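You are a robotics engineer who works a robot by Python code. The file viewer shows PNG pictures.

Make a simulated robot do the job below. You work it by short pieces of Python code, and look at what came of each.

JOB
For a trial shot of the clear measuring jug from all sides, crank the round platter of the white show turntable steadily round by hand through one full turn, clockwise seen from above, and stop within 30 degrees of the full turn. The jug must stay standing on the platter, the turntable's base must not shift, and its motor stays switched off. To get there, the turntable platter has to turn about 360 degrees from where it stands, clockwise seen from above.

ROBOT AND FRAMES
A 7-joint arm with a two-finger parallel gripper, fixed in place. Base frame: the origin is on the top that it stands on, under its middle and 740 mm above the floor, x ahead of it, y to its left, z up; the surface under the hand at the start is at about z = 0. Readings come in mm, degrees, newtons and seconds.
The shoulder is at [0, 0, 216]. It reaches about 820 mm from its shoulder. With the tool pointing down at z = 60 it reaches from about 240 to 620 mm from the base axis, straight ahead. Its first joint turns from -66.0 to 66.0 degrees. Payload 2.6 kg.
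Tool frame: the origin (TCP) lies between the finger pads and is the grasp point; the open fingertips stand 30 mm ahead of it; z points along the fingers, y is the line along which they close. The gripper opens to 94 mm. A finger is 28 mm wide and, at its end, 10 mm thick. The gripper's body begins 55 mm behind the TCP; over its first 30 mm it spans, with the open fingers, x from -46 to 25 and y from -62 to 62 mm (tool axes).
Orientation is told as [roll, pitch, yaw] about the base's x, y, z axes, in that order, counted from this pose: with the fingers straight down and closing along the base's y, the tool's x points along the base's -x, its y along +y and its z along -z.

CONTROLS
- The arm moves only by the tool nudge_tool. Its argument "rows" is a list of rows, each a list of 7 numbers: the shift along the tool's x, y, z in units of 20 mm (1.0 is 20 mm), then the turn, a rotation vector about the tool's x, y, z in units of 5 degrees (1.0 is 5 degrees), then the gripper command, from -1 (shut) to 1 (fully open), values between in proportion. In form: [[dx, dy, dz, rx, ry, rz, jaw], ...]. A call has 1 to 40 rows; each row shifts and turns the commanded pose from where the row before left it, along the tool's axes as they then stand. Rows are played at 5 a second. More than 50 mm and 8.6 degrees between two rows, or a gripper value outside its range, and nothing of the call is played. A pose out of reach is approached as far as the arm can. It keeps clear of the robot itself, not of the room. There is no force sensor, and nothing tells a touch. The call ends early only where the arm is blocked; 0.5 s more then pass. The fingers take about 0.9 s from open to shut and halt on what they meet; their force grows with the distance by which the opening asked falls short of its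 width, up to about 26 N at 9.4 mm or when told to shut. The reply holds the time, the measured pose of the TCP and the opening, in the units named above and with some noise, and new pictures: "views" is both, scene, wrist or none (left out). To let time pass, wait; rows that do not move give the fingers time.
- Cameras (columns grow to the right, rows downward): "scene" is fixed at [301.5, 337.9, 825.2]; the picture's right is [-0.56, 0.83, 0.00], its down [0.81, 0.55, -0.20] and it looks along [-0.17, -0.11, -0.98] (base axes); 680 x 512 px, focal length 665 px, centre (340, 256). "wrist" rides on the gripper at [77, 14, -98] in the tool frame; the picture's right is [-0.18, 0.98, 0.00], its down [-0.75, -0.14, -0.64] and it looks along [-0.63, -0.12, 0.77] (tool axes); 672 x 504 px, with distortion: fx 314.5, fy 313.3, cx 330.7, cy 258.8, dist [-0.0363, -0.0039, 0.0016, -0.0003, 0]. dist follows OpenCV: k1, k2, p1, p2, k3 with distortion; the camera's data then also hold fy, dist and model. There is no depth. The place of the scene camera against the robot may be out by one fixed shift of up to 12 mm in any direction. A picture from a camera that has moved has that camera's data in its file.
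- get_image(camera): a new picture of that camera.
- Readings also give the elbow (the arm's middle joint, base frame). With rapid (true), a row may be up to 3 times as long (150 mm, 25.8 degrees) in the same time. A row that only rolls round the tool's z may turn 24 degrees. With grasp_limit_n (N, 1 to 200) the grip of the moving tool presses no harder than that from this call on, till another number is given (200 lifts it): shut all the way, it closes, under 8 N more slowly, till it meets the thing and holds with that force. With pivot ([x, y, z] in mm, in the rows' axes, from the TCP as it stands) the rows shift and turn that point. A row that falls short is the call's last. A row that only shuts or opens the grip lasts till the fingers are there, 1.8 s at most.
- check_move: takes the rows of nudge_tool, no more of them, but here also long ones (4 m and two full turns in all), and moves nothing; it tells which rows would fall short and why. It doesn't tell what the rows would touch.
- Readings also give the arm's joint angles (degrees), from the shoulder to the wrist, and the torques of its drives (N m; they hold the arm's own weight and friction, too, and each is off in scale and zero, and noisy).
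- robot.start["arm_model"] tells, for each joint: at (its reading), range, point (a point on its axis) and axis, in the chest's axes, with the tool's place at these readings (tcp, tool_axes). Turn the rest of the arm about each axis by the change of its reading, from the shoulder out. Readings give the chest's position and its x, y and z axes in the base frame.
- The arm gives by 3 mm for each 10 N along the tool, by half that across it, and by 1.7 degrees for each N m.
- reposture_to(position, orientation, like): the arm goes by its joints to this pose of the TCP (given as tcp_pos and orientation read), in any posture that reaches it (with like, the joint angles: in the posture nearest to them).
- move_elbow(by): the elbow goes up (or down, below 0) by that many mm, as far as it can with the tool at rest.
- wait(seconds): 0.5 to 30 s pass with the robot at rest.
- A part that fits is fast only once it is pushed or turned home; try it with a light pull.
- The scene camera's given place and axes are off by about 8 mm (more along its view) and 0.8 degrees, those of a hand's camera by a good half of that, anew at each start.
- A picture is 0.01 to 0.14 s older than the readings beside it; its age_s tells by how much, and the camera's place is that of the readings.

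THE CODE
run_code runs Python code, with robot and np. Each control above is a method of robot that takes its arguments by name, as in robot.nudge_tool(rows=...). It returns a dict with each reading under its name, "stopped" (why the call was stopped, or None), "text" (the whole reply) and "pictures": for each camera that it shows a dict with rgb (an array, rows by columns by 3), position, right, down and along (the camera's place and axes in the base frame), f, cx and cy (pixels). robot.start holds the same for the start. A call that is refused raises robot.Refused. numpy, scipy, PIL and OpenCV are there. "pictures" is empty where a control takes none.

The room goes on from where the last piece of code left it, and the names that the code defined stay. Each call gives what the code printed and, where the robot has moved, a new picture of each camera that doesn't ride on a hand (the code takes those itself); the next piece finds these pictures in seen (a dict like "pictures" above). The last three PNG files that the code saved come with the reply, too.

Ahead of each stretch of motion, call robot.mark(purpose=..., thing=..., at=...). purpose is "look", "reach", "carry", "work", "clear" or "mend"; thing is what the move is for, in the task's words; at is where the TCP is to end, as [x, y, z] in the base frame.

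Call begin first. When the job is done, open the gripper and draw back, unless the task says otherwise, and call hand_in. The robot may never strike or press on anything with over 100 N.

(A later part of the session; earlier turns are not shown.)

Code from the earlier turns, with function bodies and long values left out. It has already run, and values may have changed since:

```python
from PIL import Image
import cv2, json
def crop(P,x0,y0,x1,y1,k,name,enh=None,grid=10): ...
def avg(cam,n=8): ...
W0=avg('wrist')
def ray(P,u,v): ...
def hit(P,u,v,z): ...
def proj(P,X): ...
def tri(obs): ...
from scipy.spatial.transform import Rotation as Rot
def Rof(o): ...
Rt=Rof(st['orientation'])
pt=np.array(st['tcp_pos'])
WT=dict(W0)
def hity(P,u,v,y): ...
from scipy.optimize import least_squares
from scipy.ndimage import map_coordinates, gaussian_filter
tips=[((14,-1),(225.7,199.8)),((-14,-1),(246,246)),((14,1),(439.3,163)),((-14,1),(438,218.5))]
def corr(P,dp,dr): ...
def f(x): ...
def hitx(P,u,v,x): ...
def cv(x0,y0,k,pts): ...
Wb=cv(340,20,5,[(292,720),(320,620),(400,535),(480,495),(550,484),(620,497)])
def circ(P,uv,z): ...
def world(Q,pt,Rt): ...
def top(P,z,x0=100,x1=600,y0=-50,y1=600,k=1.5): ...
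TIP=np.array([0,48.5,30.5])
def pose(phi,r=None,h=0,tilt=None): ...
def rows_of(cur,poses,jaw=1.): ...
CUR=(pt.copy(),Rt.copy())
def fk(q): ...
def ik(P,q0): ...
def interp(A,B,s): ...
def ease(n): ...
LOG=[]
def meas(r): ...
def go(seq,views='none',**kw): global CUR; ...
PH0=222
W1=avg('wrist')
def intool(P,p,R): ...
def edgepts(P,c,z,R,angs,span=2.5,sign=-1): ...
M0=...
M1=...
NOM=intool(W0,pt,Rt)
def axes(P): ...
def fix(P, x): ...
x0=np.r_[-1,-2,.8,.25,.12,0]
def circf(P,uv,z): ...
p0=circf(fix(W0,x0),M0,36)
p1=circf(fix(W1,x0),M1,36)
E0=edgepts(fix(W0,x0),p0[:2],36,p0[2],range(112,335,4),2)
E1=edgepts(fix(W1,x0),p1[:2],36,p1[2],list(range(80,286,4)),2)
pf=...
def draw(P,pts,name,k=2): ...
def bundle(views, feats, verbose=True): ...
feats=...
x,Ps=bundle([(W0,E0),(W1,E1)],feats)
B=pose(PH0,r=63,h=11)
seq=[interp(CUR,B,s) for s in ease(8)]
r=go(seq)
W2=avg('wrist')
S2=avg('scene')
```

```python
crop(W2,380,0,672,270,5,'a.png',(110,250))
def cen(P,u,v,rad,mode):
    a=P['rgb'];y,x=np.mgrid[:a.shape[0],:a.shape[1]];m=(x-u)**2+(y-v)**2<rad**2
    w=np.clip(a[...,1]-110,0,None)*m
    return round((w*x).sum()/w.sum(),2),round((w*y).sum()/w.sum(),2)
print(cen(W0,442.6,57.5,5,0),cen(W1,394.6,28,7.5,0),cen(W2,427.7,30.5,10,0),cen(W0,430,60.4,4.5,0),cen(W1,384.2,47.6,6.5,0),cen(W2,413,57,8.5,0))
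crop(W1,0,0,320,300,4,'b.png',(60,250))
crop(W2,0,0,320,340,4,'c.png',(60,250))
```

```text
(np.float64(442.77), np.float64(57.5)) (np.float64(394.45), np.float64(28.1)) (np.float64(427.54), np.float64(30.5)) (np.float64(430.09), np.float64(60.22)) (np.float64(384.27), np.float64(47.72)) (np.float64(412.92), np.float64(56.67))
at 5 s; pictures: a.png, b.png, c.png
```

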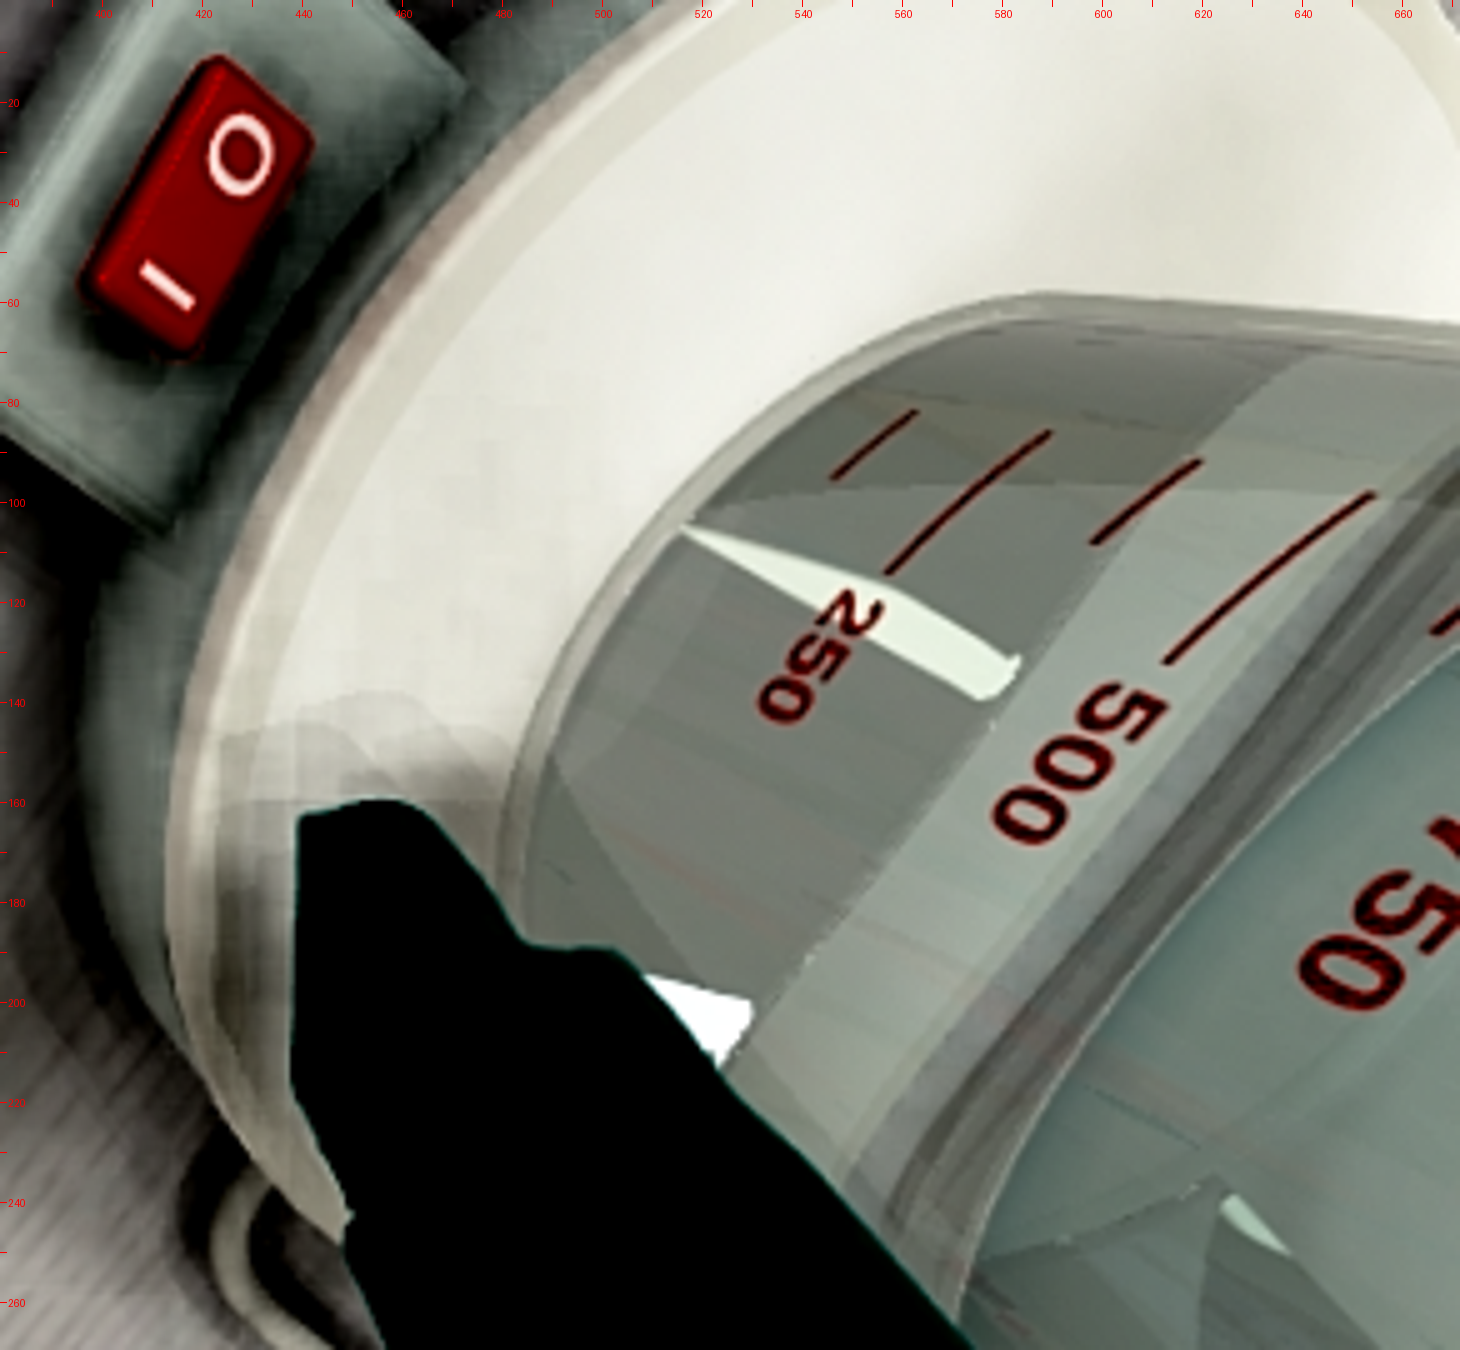

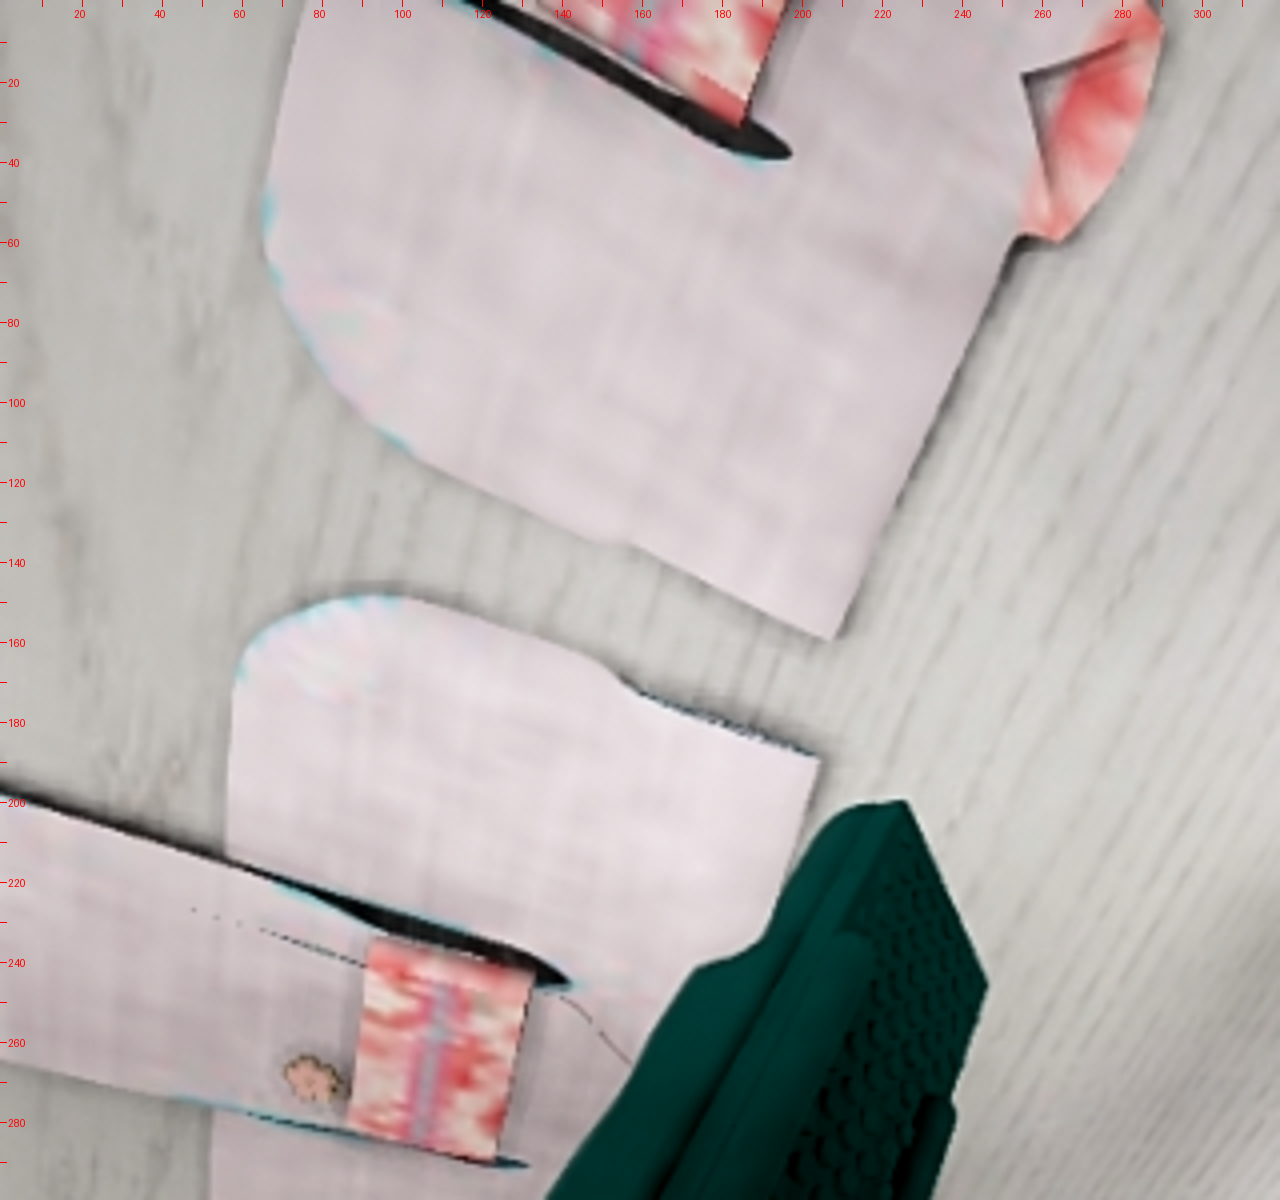

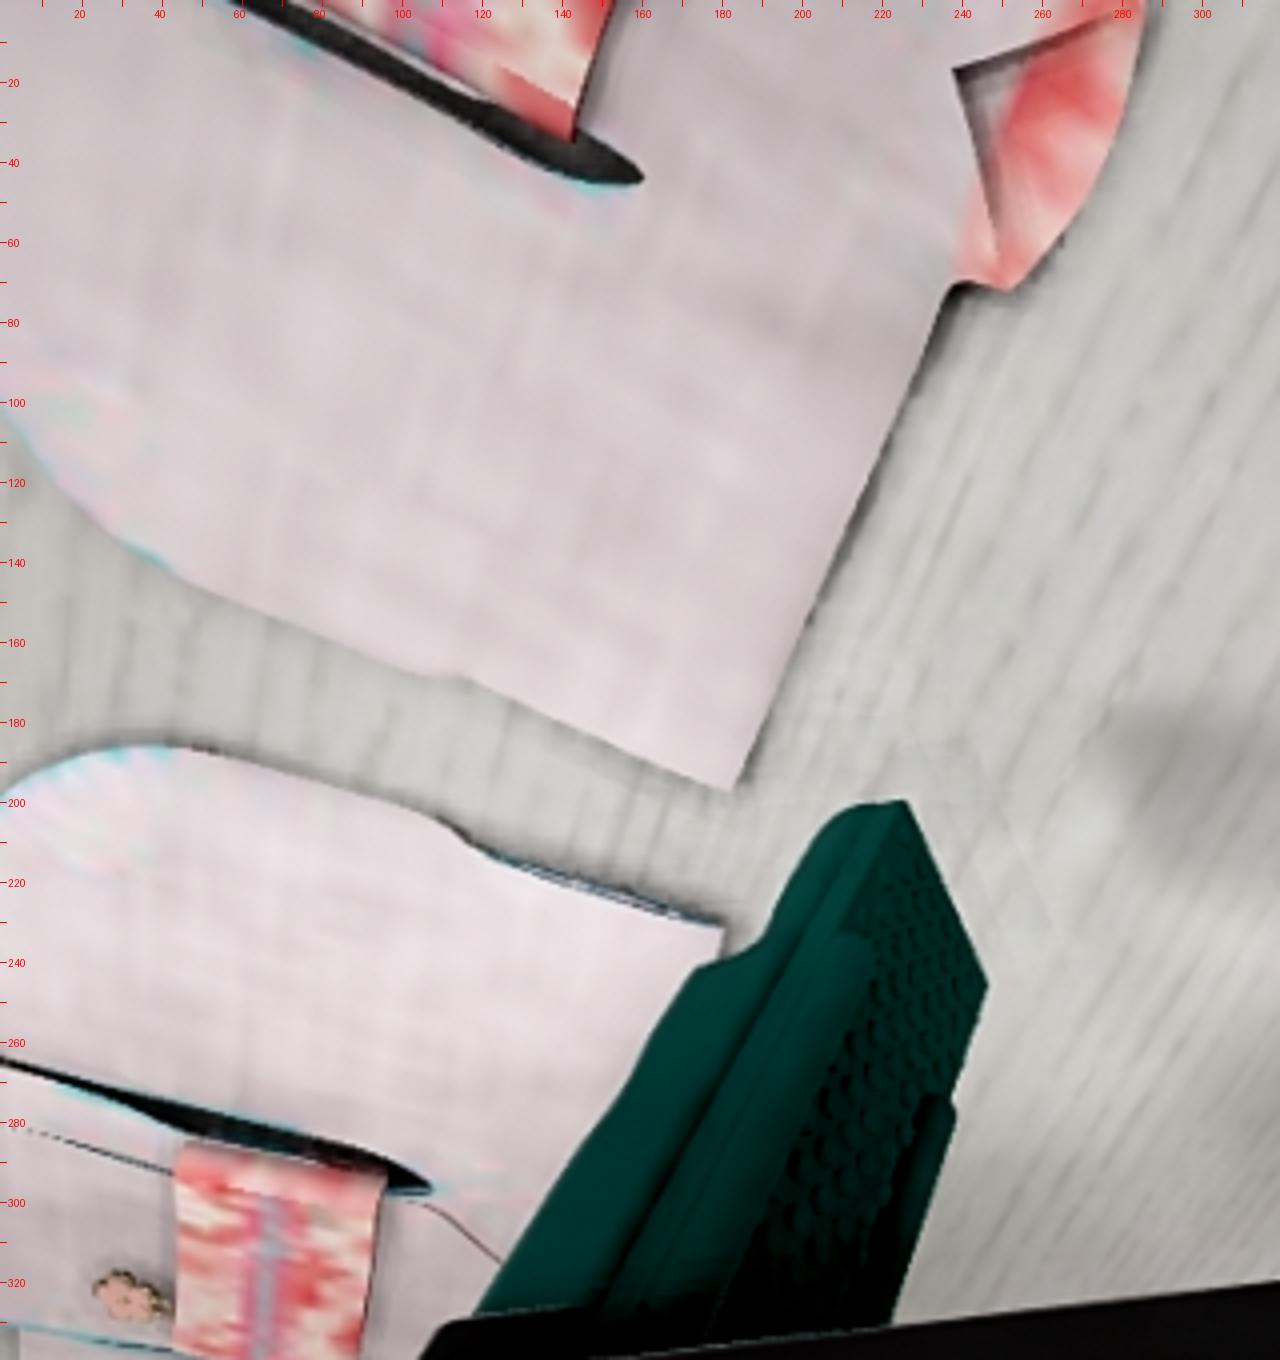

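```python
M2=cv(380,0,5,[(810,5),(680,85),(560,185),(440,330),(345,480),(280,630),(1365,10),(1420,70),(1450,125)])
p2=circf(fix(W2,x[:6]),M2,41);print(p2)
E2=edgepts(fix(W2,x[:6]),p2[:2],41,p2[2],list(range(80,206,3)),1.5)
def c1(a,b): return (1,a/4-.5,b/4-.5)
def c2(a,b): return (2,a/4-.5,b/4-.5)
def j1(a,b): return (1,330+a/5-.5,b/5-.5)
def j2(a,b): return (2,380+a/5-.5,b/5-.5)
feats={'O':[(0,442.77,57.5),(1,394.45,28.1),(2,427.54,30.5)],'I':[(0,430.09,60.22),(1,384.27,47.72),(2,412.92,56.67)],
'l1000':[(0,492,148.9),(1,586.5,114.3)],'dress':[(0,253,15.5),c1(820,759),c2(724,928)],
'dress2':[c1(835,641),c2(733,792)],'slit':[c1(792,153),c2(645,178)],'obi':[c1(742,126),c2(573,143)],'neck':[c1(1022,74),c2(953,69)],'collar':[c1(1060,242),c2(1010,291)],
'slit2':[c1(571,983),c2(432,1188)],'flower':[c1(312,1079),c2(127,1298)],
'250a':[j1(769,432),j2(887,574)],'250b':[j1(877,329),j2(1051,432)],'500a':[j1(908,469),j2(1165,663)],'500b':[j1(1041,348),j2(1374,494)],'375a':[j1(882,398),j2(1092,544)],
'0':[j1(702,528),j2(784,701)],'00':[j1(826,582),j2(1029,816)]}
x,Ps=bundle([(W0,E0),(W1,E1),(W2,E2)],feats)
for P,E in zip(Ps,(E0,E1,E2)): print(len(E),circ(P,E,x[9]))
Q=corr(WT,x[:3],x[3:6])
for uv in [(439.3,163),(449,160.5),(458,159.5),(466,164),(484,188),(502,189.5),(527,219),(574,270),(585,272),(611,303)]: print(uv,hitx(Q,*uv,14).round(1))
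# fingertip corners in the world, via this camera fit
U,_,V=np.linalg.svd(axes(Ps[2])@axes(Q).T);Rw=U@V;pw=Ps[2]['position']-Rw@Q['position']
print('tcp via cam',pw,'cmd',CUR[0],'meas',meas(r)[0],'tip',pw+Rw@np.array([0,x[6],30]))
J2=cv(380,0,5,[(497,860),(515,760),(560,660),(620,570),(700,470),(800,385),(900,325),(1000,296)])
print('jug base',circ(Ps[2],J2,x[9]),circ(Ps[0],Wb,x[9]))
draw(W2,E2,'a.png')
```

```text
[395.38968068 341.0230109   65.22602979]
cam [-0.08 -3.47  1.12 -0.27 -0.25 -0.17 48.48] circle [398.27 341.43  39.79  65.81] +- [1.13 0.73 1.84 0.37] cost 33.8
[[-0.57  0.21  0.32  0.12  0.05 -0.03]
 [ 0.63  0.09 -0.72 -0.05 -0.03  0.03]
 [-0.06 -0.31  0.39 -0.02 -0.03  0.04]]
{'O': [315.2, 346.0, 23.8], 'I': [315.3, 335.1, 25.6], 'l1000': [351.0, 345.0, 136.3], 'dress': [258.7, 196.3, 1.8], 'dress2': [253.3, 218.2, 0.9], 'slit': [223.3, 284.5, -2.6], 'obi': [216.5, 284.6, -0.3], 'neck': [247.9, 310.2, -4.6], 'collar': [262.0, 293.0, -5.2], 'slit2': [230.7, 127.2, 1.4], 'flower': [190.3, 83.2, 2.0], '250a': [356.0, 344.3, 68.8], '250b': [358.6, 357.0, 69.1], '500a': [354.2, 344.5, 92.9], '500b': [357.3, 357.8, 92.9], '375a': [355.4, 349.9, 81.4], '0': [356.1, 334.1, 69.3], '00': [354.6, 333.9, 93.3]}
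56 (array([398.2, 341.4,  65.8]), np.float64(0.23))
39 (array([398.3, 341.5,  65.9]), np.float64(0.12))
10 (array([398.3, 341.3,  65.8]), np.float64(0.05))
(439.3, 163) [14.  48.6 30.5]
(449, 160.5) [14.  52.9 31.4]
(458, 159.5) [14.  56.6 31. ]
(466, 164) [14.  58.2 25.6]
(484, 188) [14.  57.7  4.5]
(502, 189.5) [14.  62.9  1.7]
(527, 219) [ 14.   62.6 -17.5]
(574, 270) [ 14.   63.2 -41.2]
(585, 272) [ 14.   65.3 -42.4]
(611, 303) [ 14.   65.  -52.7]
tcp via cam [311.9778437  261.65563807  71.09447455] cmd [311.75102367 261.8410729   71.61469985] meas [312.7 261.7  71.8] tip [351.33285757 297.08007417  49.96409087]
jug base (array([400.7, 341.9,  41.3]), np.float64(0.19)) (array([398.8, 341.5,  40.1]), np.float64(0.15))
at 5 s; pictures: a.png
```

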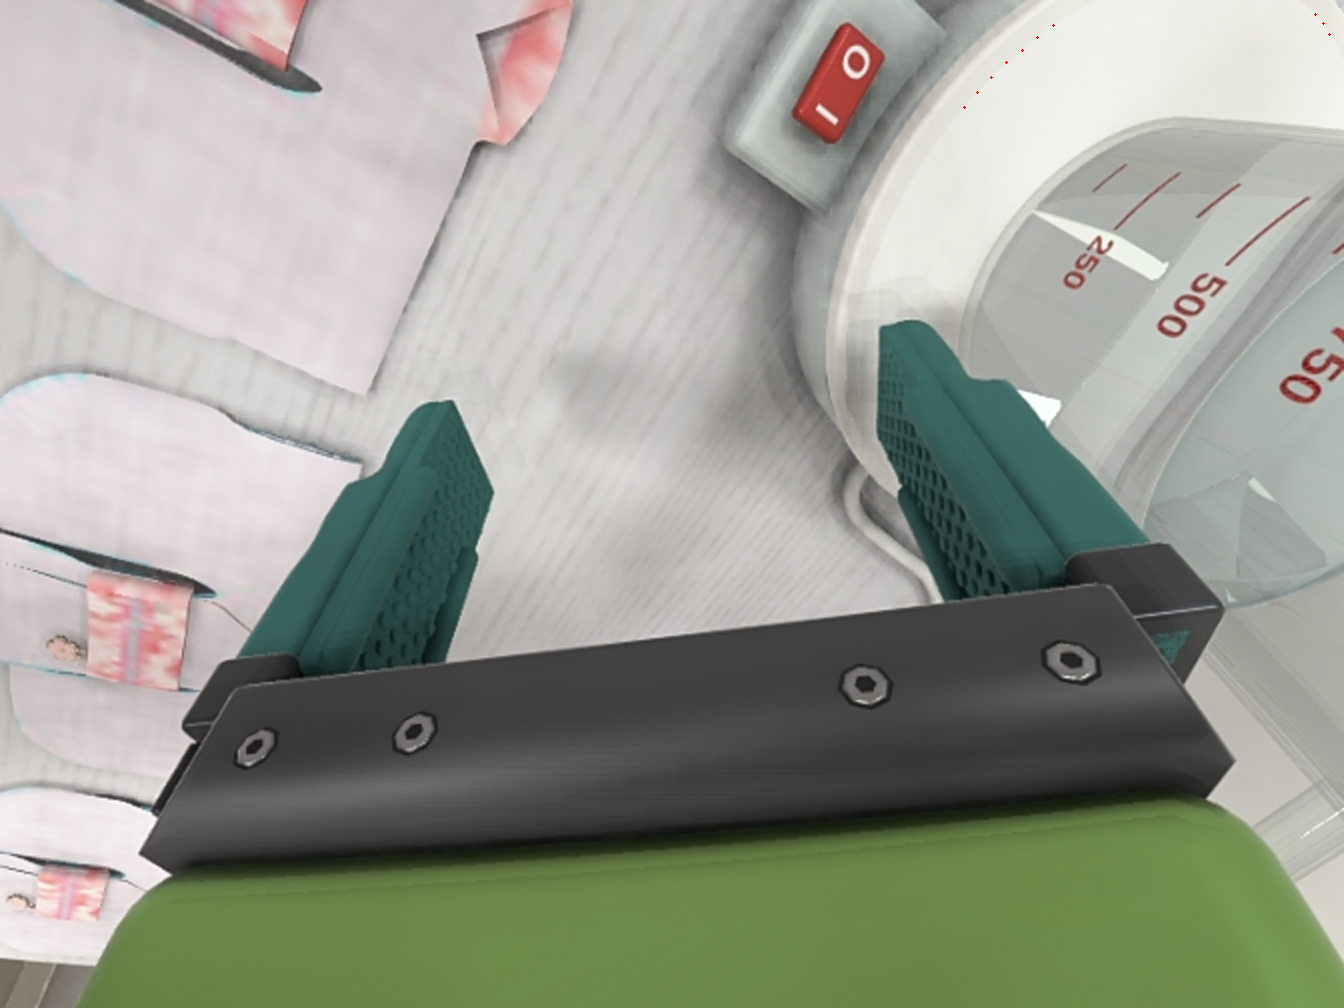

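```python
C=np.array([397.8,341.2]);ZP=41.
def jac(q):
    p,R=fk(q);tip=p+R@TIP;J=[]
    for i in range(7):
        d=np.array(q,float);d[i]+=0.01;p2,R2=fk(d);J.append((p2+R2@TIP-tip)/np.radians(0.01)/1000)
    return np.array(J)
print(jac(r['joint angles']).round(3))
rfree=r
robot.mark(purpose='reach',thing='turntable platter',at=[float(v) for v in pose(PH0,h=-2)[0]])
B=pose(PH0,h=-1.5)
r=go([interp(CUR,B,s) for s in ease(5)])
W3=avg('wrist');print(W3['position'],W3['position']-W2['position'])
crop(W3,380,0,672,270,5,'a.png',(60,250))
```

```text
[[ 0.297 -0.351  0.   ]
 [-0.121 -0.114 -0.459]
 [-0.318  0.37  -0.01 ]
 [-0.332 -0.286 -0.308]
 [-0.041  0.062  0.005]
 [-0.154 -0.102 -0.073]
 [ 0.033 -0.036  0.   ]]
t 6.1 stop None err [ 0.7 -0.4  0.9] rot [-0.07  0.07  0.2 ] tip [352.3 299.4  40.3] w 93.8 
 q [-43.6, 25.7, -4.2, 115.6, -4.0, 33.4, 75.5] 
 tq [-0.19, -8.22, 0.49, -3.27, 0.11, -0.28, -0.14]
[258.7 321.3 161.3] [ -0.5   4.  -10. ]
at 6 s; pictures: scene, a.png
```

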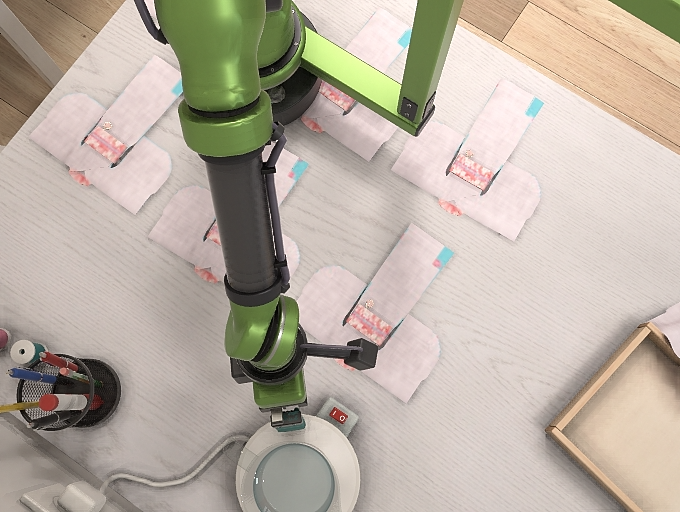

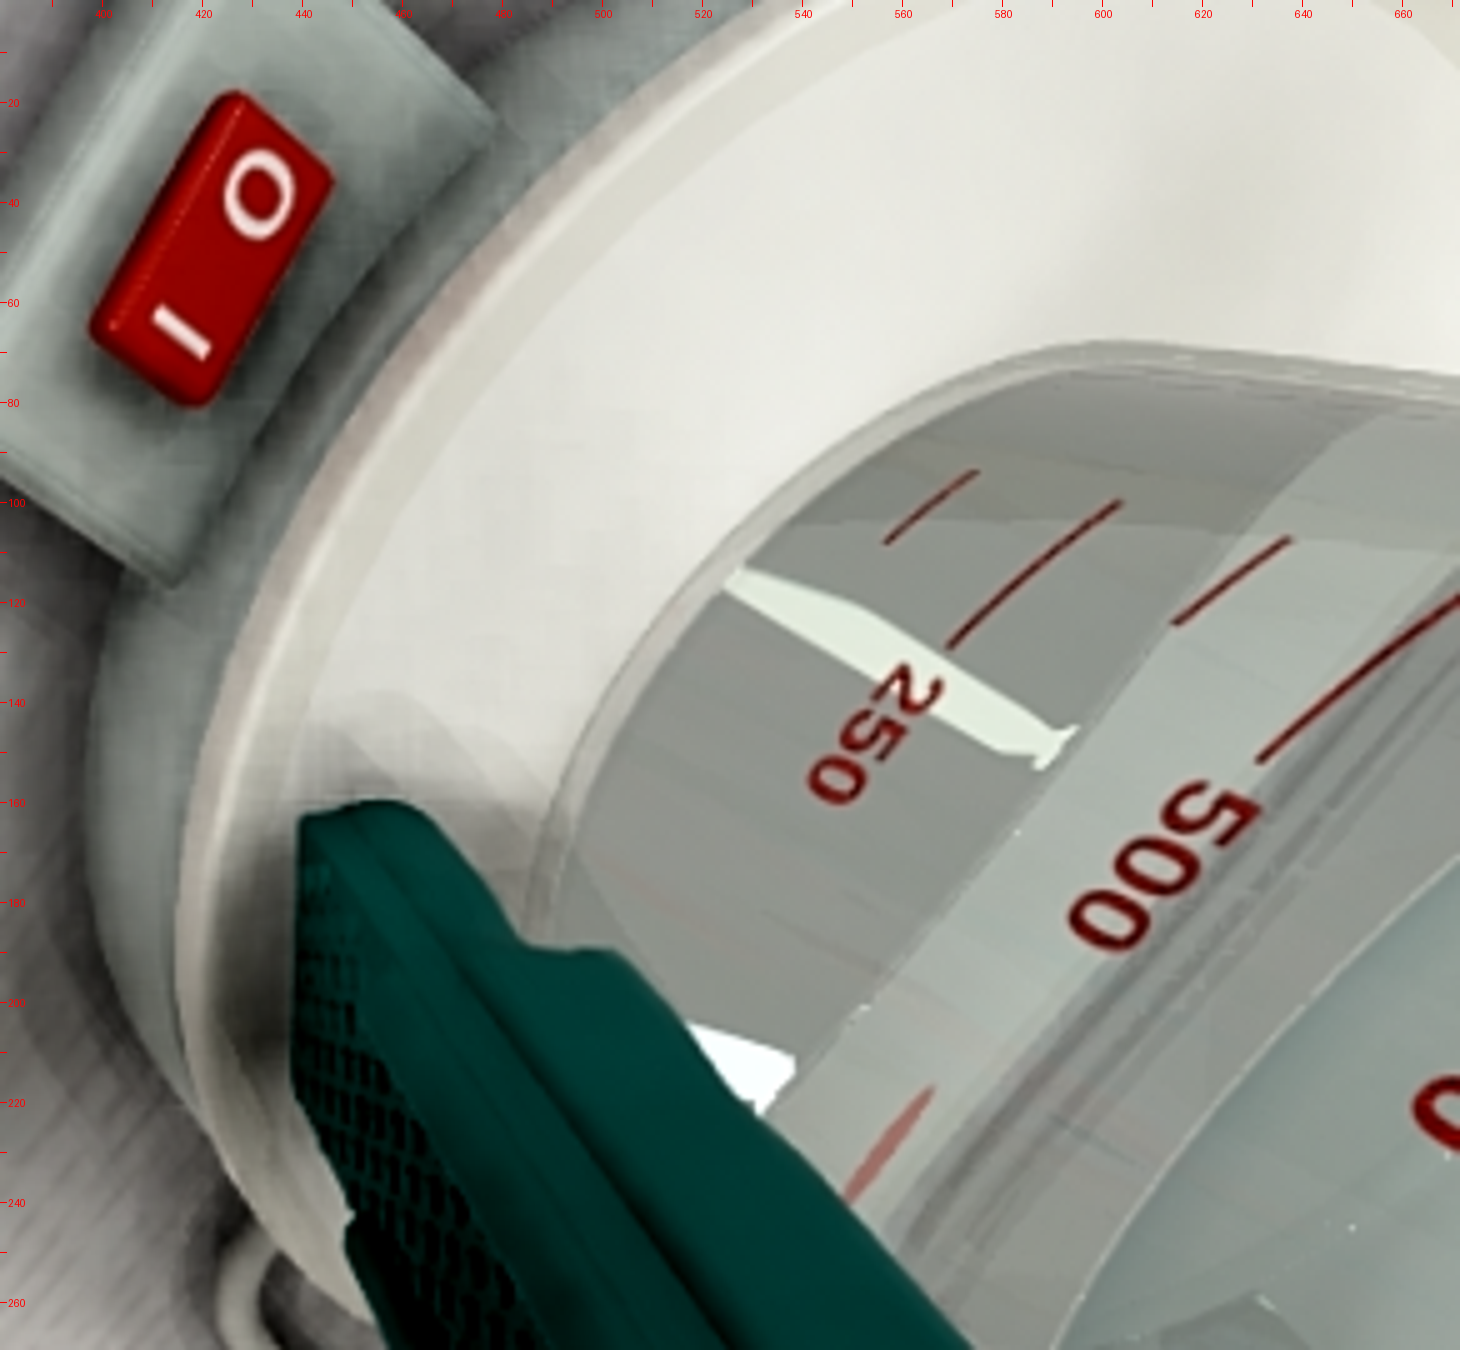

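```python
rfree=r
B=pose(PH0,h=-4.5)
r=go([interp(CUR,B,s) for s in ease(2)])
W4=avg('wrist');print(W4['position'],W4['position']-W3['position'])
for P in (W2,W3,W4):
    u,v={id(W2):(427.5,30.5),id(W3):(431.3,38.3),id(W4):(432.5,40)}[id(P)]
    print(cen(P,u,v,11,0))
crop(W4,380,0,672,270,5,'a.png',(60,250))
```

```text
t 6.8 stop None err [0.2 0.6 0.3] rot [ 0.06 -0.22  0.2 ] tip [351.9 300.5  37. ] w 93.8 
 q [-43.7, 25.9, -4.1, 115.9, -3.8, 32.5, 75.9] 
 tq [-0.73, -7.56, 0.56, -1.99, 0.14, -0.02, -0.16]
[258.3 320.1 159.6] [-0.4 -1.2 -1.7]
(np.float64(427.54), np.float64(30.5))
(np.float64(431.21), np.float64(38.35))
(np.float64(433.95), np.float64(40.94))
at 7 s; pictures: scene, a.png
```

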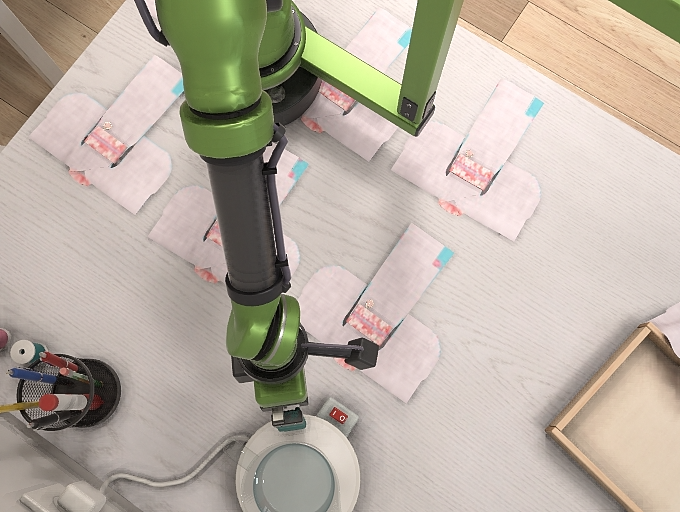

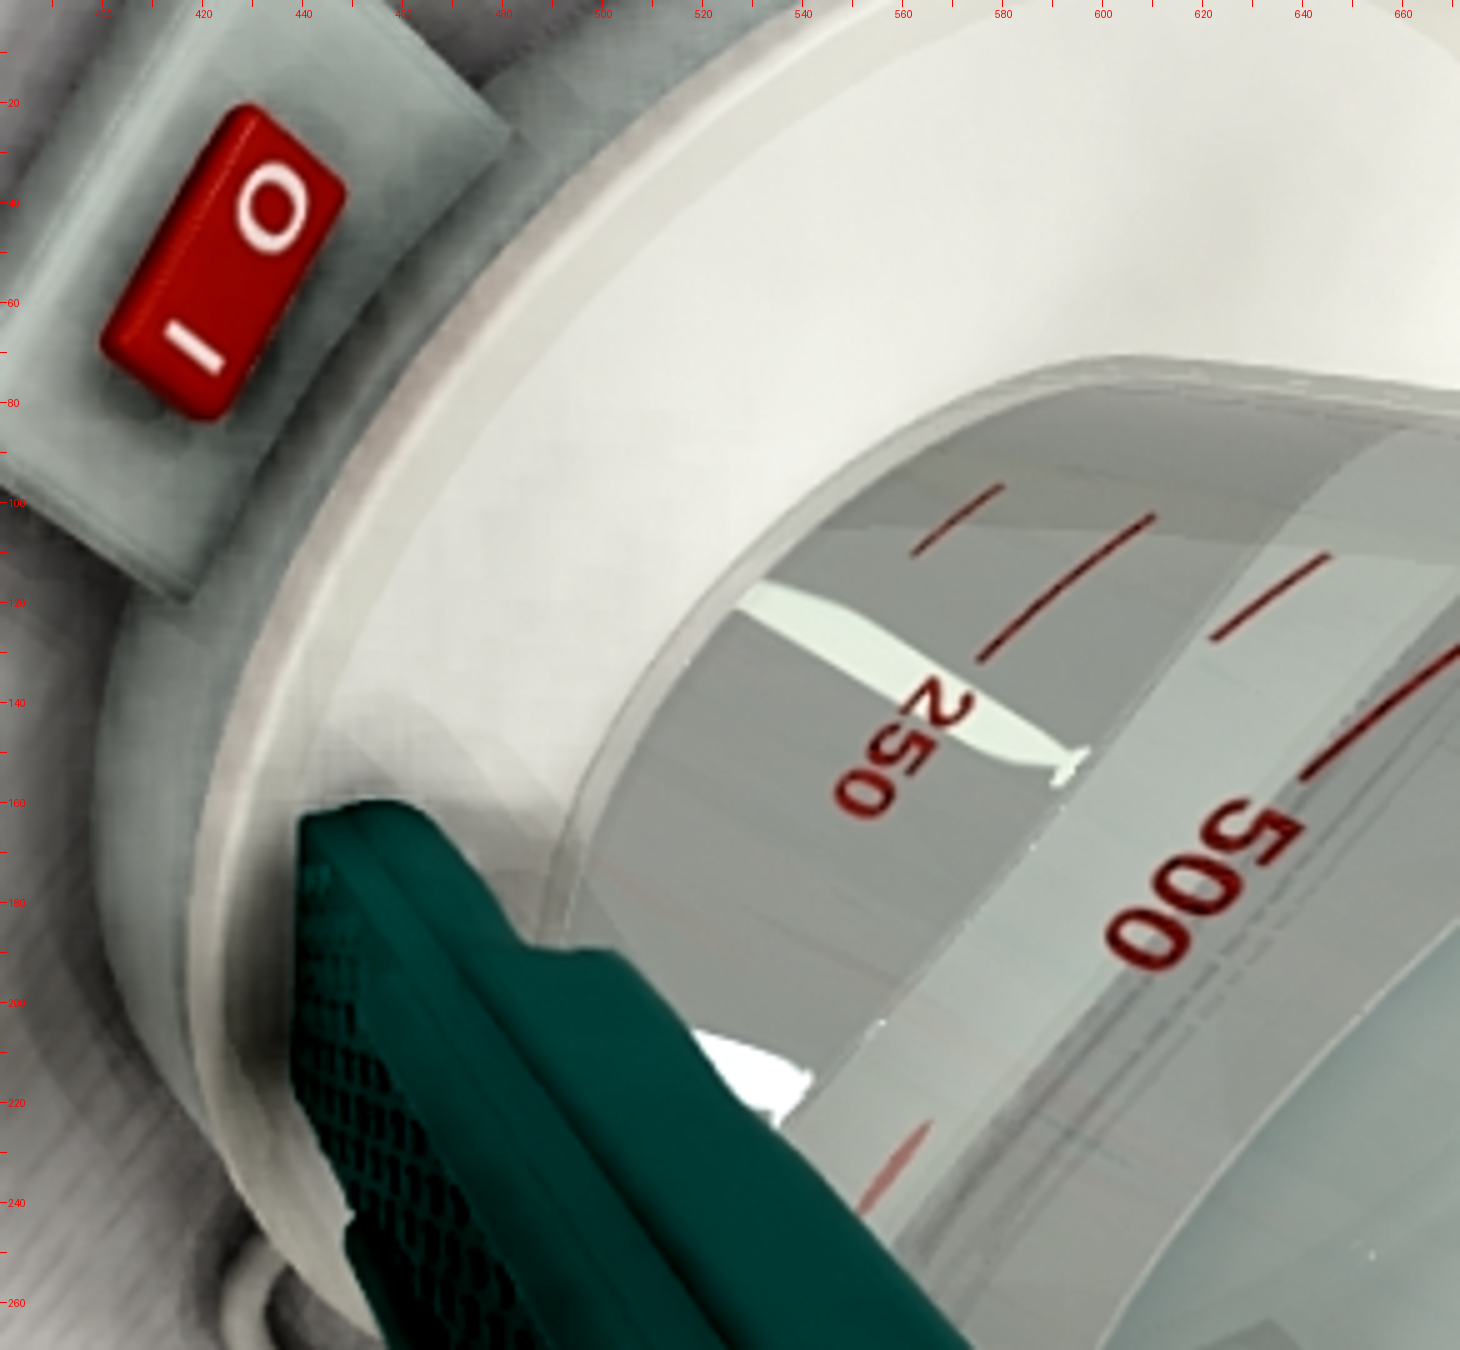

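```python
def j3(a,b): return (3,380+a/5-.5,b/5-.5)
def j4(a,b): return (4,380+a/5-.5,b/5-.5)
for n,a,b in (('250a',(948,649),(979,662)),('250b',(1122,501),(1155,515)),('500a',(1258,764),(1301,780)),('375a',(1173,625),(1211,641)),('0',(838,780),(865,794)),('00',(1108,921),(1148,939))):
    feats[n]=[o for o in feats[n] if o[0]<3]+[j3(*a),j4(*b)]
feats['O']=feats['O'][:3]+[(3,431.21,38.35),(4,433.95,40.94)]
feats['I']=feats['I'][:3]+[(3,*cen(W3,415.7,66,9,0)),(4,*cen(W4,418.3,69,9,0))]
Es=[]
for P,M in ((W3,[(900,10),(740,90),(600,200),(470,350),(380,490),(310,660),(1420,30)]),(W4,[(930,10),(760,95),(620,205),(480,365),(390,505),(320,680),(1430,30)])):
    Pc=fix(P,x[:6]);pp=circf(Pc,cv(380,0,5,M),38);E=edgepts(Pc,pp[:2],38,pp[2],list(range(80,206,3)),2.2);Es.append(E);print(pp,len(E))
x,Ps=bundle([(W0,E0),(W1,E1),(W2,E2),(W3,Es[0]),(W4,Es[1])],feats)
Q=corr(WT,x[:3],x[3:6])
for i,P in list(enumerate(Ps))[1:]:
    U,_,V=np.linalg.svd(axes(P)@axes(Q).T);Rw=U@V;pw=P['position']-Rw@Q['position'];cp,cR=LOG[i-1][0]
    print('tip cam',(pw+Rw@TIP).round(1),'cmd',(cp+cR@TIP).round(1))
for z in (37,38,39,40): print(z,[circ(P,E,z)[0] for P,E in zip(Ps,(E0,E1,E2,*Es))])
draw(W4,Es[1],'a.png')
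```

```text
[393.15694899 343.89794096  63.93161593] 1
[394.12849277 343.23483085  64.10968324] 0
cam [-0.13 -3.63  0.83 -0.34 -0.18 -0.21 48.55] circle [397.15 342.07  40.01  65.75] +- [1.07 0.68 1.72 0.32] cost 131.0
[[-0.89  0.3   0.19  0.16  0.1   0.03]
 [ 0.18  0.07 -0.93 -0.04  0.05  0.15]
 [-0.49 -0.1   0.71 -0.03  0.07  0.13]
 [ 1.   -0.24  0.15 -0.13 -0.21 -0.15]
 [ 0.2  -0.03 -0.12  0.12  0.01 -0.09]]
{'O': [313.4, 345.7, 27.5], 'I': [313.6, 335.1, 29.0], 'l1000': [350.2, 345.3, 136.3], 'dress': [258.1, 197.1, 2.9], 'dress2': [252.7, 219.3, 2.8], 'slit': [222.7, 284.9, -1.2], 'obi': [215.9, 284.9, 1.2], 'neck': [247.0, 310.4, -4.3], 'collar': [261.2, 293.4, -4.0], 'slit2': [230.6, 129.4, 3.6], 'flower': [190.8, 86.0, 4.4], '250a': [353.4, 344.2, 71.2], '250b': [356.2, 356.7, 71.2], '500a': [352.0, 344.4, 94.5], '500b': [355.4, 357.7, 94.2], '375a': [353.3, 349.8, 83.1], '0': [353.9, 334.3, 71.4], '00': [352.8, 334.1, 94.5]}
tip cam [345.1 294.6 107.1] cmd [346.  292.2 106. ]
tip cam [350.8 297.5  49.6] cmd [351.2 297.3  50. ]
tip cam [352.4 300.7  39.6] cmd [351.7 299.7  39.5]
tip cam [351.3 300.9  37.5] cmd [351.7 299.7  36.5]
Traceback (most recent call last):
  File "code14", line 16, in <module>
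    for z in (37,38,39,40): print(z,[circ(P,E,z)[0] for P,E in zip(Ps,(E0,E1,E2,*Es))])
                                     ~~~~^^^^^^^
  File "code4", line 25, in circ
    X=np.array([hit(P,u,v,z) for u,v in uv])[:,:2]
      ~~~~~~~~~~~~~~~~~~~~~~~~~~~~~~~~~~~~~~^^^^^^
IndexError: too many indices for array: array is 1-dimensional, but 2 were indexed
at 7 s; pictures: none, as the robot has not moved
```

```python
ZP=37.5;HP=-1.9
def prof(a0,a1,vmax=5.,ramp=3):
    D=abs(a1-a0);up=[(i+.5)/ramp for i in range(ramp)]
    n=max(0,int(np.ceil(D/vmax-2*sum(up))));w=np.array(up+[1]*n+up[::-1]);return a0+(a1-a0)*np.cumsum(w)/w.sum()
print(robot.check_move(rows=rows_of(CUR,[pose(a,h=HP) for a in prof(PH0,130)]))['text'])
robot.mark(purpose='work',thing='turntable platter',at=[float(v) for v in pose(132,h=HP)[0]])
r=go([pose(PH0,h=HP)]+[pose(a,h=HP) for a in prof(PH0,192)])
W5=avg('wrist');S5=avg('scene')
crop(W5,380,0,672,270,5,'a.png',(60,250))
Image.fromarray(np.hstack([np.array(crop(P,200,385,380,512,4,'t.png',(90,230))) for P in (S2,S5)])).save('b.png')
```

```text
every row is in reach
t 9.1 stop None err [-0.5  1.1  3.1] rot [-0.2  -0.04 -0.1 ] tip [336.7 329.3  38.7] w 93.8 
 q [-55.6, 29.4, -5.5, 109.9, -16.8, 38.7, 124.6] 
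 tq [-0.53, -8.77, -0.08, -3.58, 0.05, -0.21, -0.18]
at 9 s; pictures: scene, a.png, t.png, b.png
```

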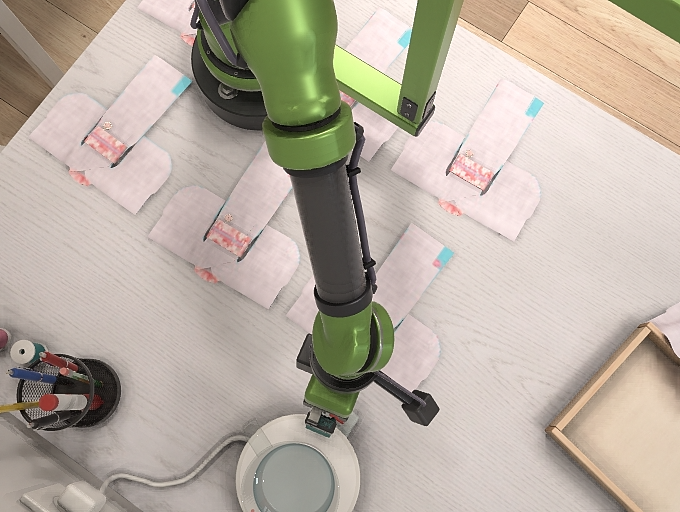

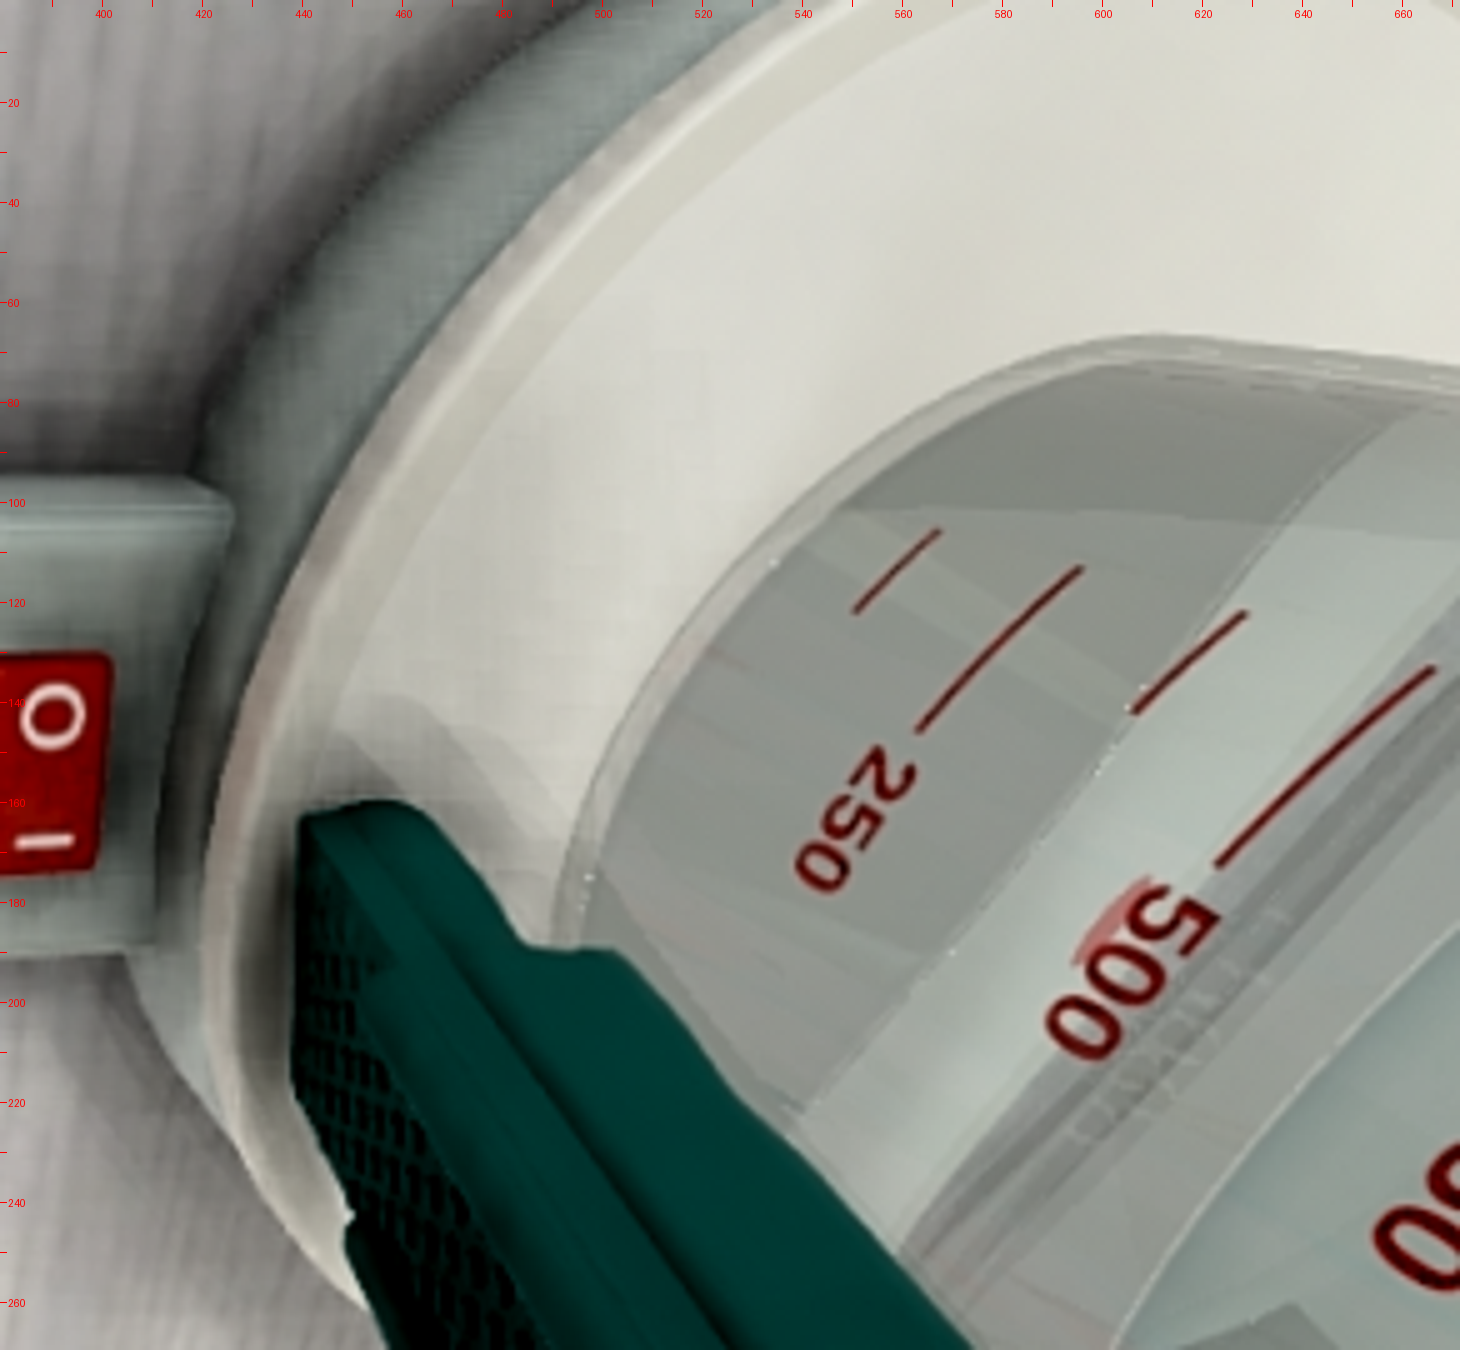

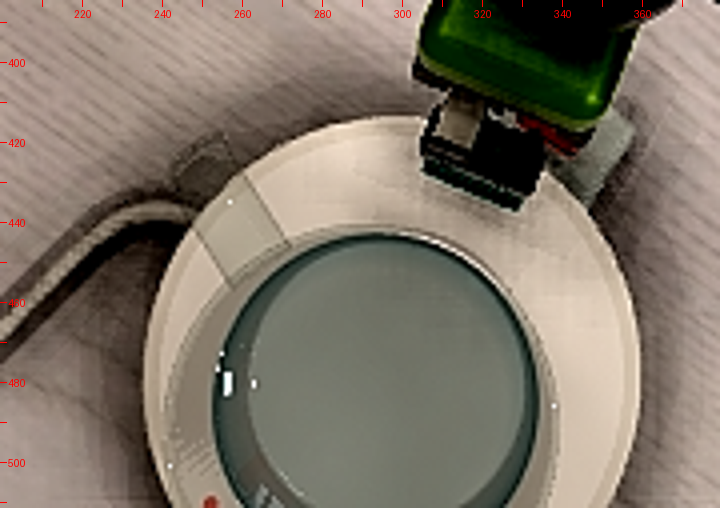

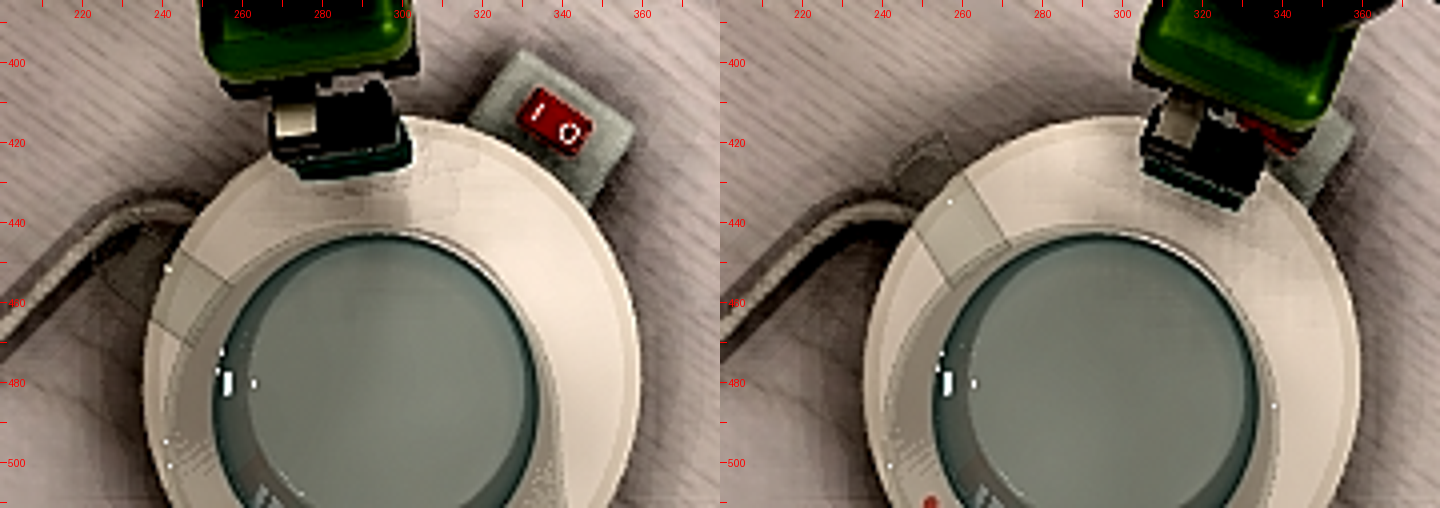

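```python
r=robot.wait(seconds=0.5);print(r['text']);p,R=meas(r);print((p-CUR[0]).round(1),(p+R@TIP).round(1))
W5b=avg('wrist',4)
print(W5['position'],W5b['position'])
def hand(P):
    Q=corr(WT,x[:3],x[3:6]);U,_,V=np.linalg.svd(axes(P)@axes(Q).T);Rw=U@V;return P['position']-Rw@Q['position'],Rw
def rz(a): return Rot.from_euler('z',a,degrees=True).as_matrix()
names=list(feats);FX=dict(zip(names,x[11+30:].reshape(-1,3)));CC=np.r_[x[7:9],0]
def pnp(P,stat,jug,a0):
    Pc=fix(P,x[:6])
    def f(y):
        Q=corr(Pc,y[:3],y[3:6]);o=[y[:3]/2,y[3:6]/0.2]
        for n,uv in stat.items(): o.append((proj(Q,FX[n])[0]-uv)/0.7)
        for n,uv in jug.items(): o.append((proj(Q,CC+rz(-y[6])@(FX[n]-CC))[0]-uv)/0.7)
        return np.concatenate(o)
    s=least_squares(f,np.r_[np.zeros(6),a0]);Q=corr(Pc,s.x[:3],s.x[3:6]);p,R=hand(Q)
    print('dpose',s.x[:6].round(2),'turn',s.x[6].round(1),'cost',round(s.cost,1),'tip',(p+R@TIP).round(1));return Q
def jj(d): return {n:cv(380,0,5,[v])[0] for n,v in d.items()}
Q5=pnp(W5,{'O':cen(W5,390,142.7,10,0),'I':cen(W5,388.4,167.8,7,0)},jj({'250a':(917,733),'250b':(1082,567),'500a':(1217,867),'500b':(1436,667),'375a':(1132,714),'0':(822,867),'00':(1084,1026)}),25)
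print('cmd tip',CUR[0]+CUR[1]@TIP)
Image.fromarray(W5['rgb'].astype(np.uint8)).resize((1344,1008),Image.LANCZOS).save('w1.png')
```

```text
time: 9.6
tcp_pos: [284.8, 318.3, 60.3]
orientation: [10.0, -0.2, -78.0]
grip_width: 93.8
joint angles: [-55.6, 29.3, -5.5, 109.9, -16.8, 38.7, 124.5]
joint torques: [-0.25, -9.17, 0.2, -3.34, -0.01, -0.23, -0.19]
elbow: [102.1, 144.3, 472.1]
chest position: [1.3, 1.0, 216.4]
chest axes: [[1.0, 0.0, 0.0], [0.0, 1.0, 0.0], [0.0, 0.0, 1.0]]
[-0.5  1.   3.1] [336.7 329.3  38.7]
[265.8 393.  159.4] [265.6 392.8 159.4]
dpose [-0.26 -2.52 -0.03 -0.27 -0.03  0.22] turn 19.7 cost 6.4 tip [335.8 326.4  37.7]
cmd tip [337.15484875 328.30947517  35.6       ]
at 10 s; pictures: scene, w1.png
```

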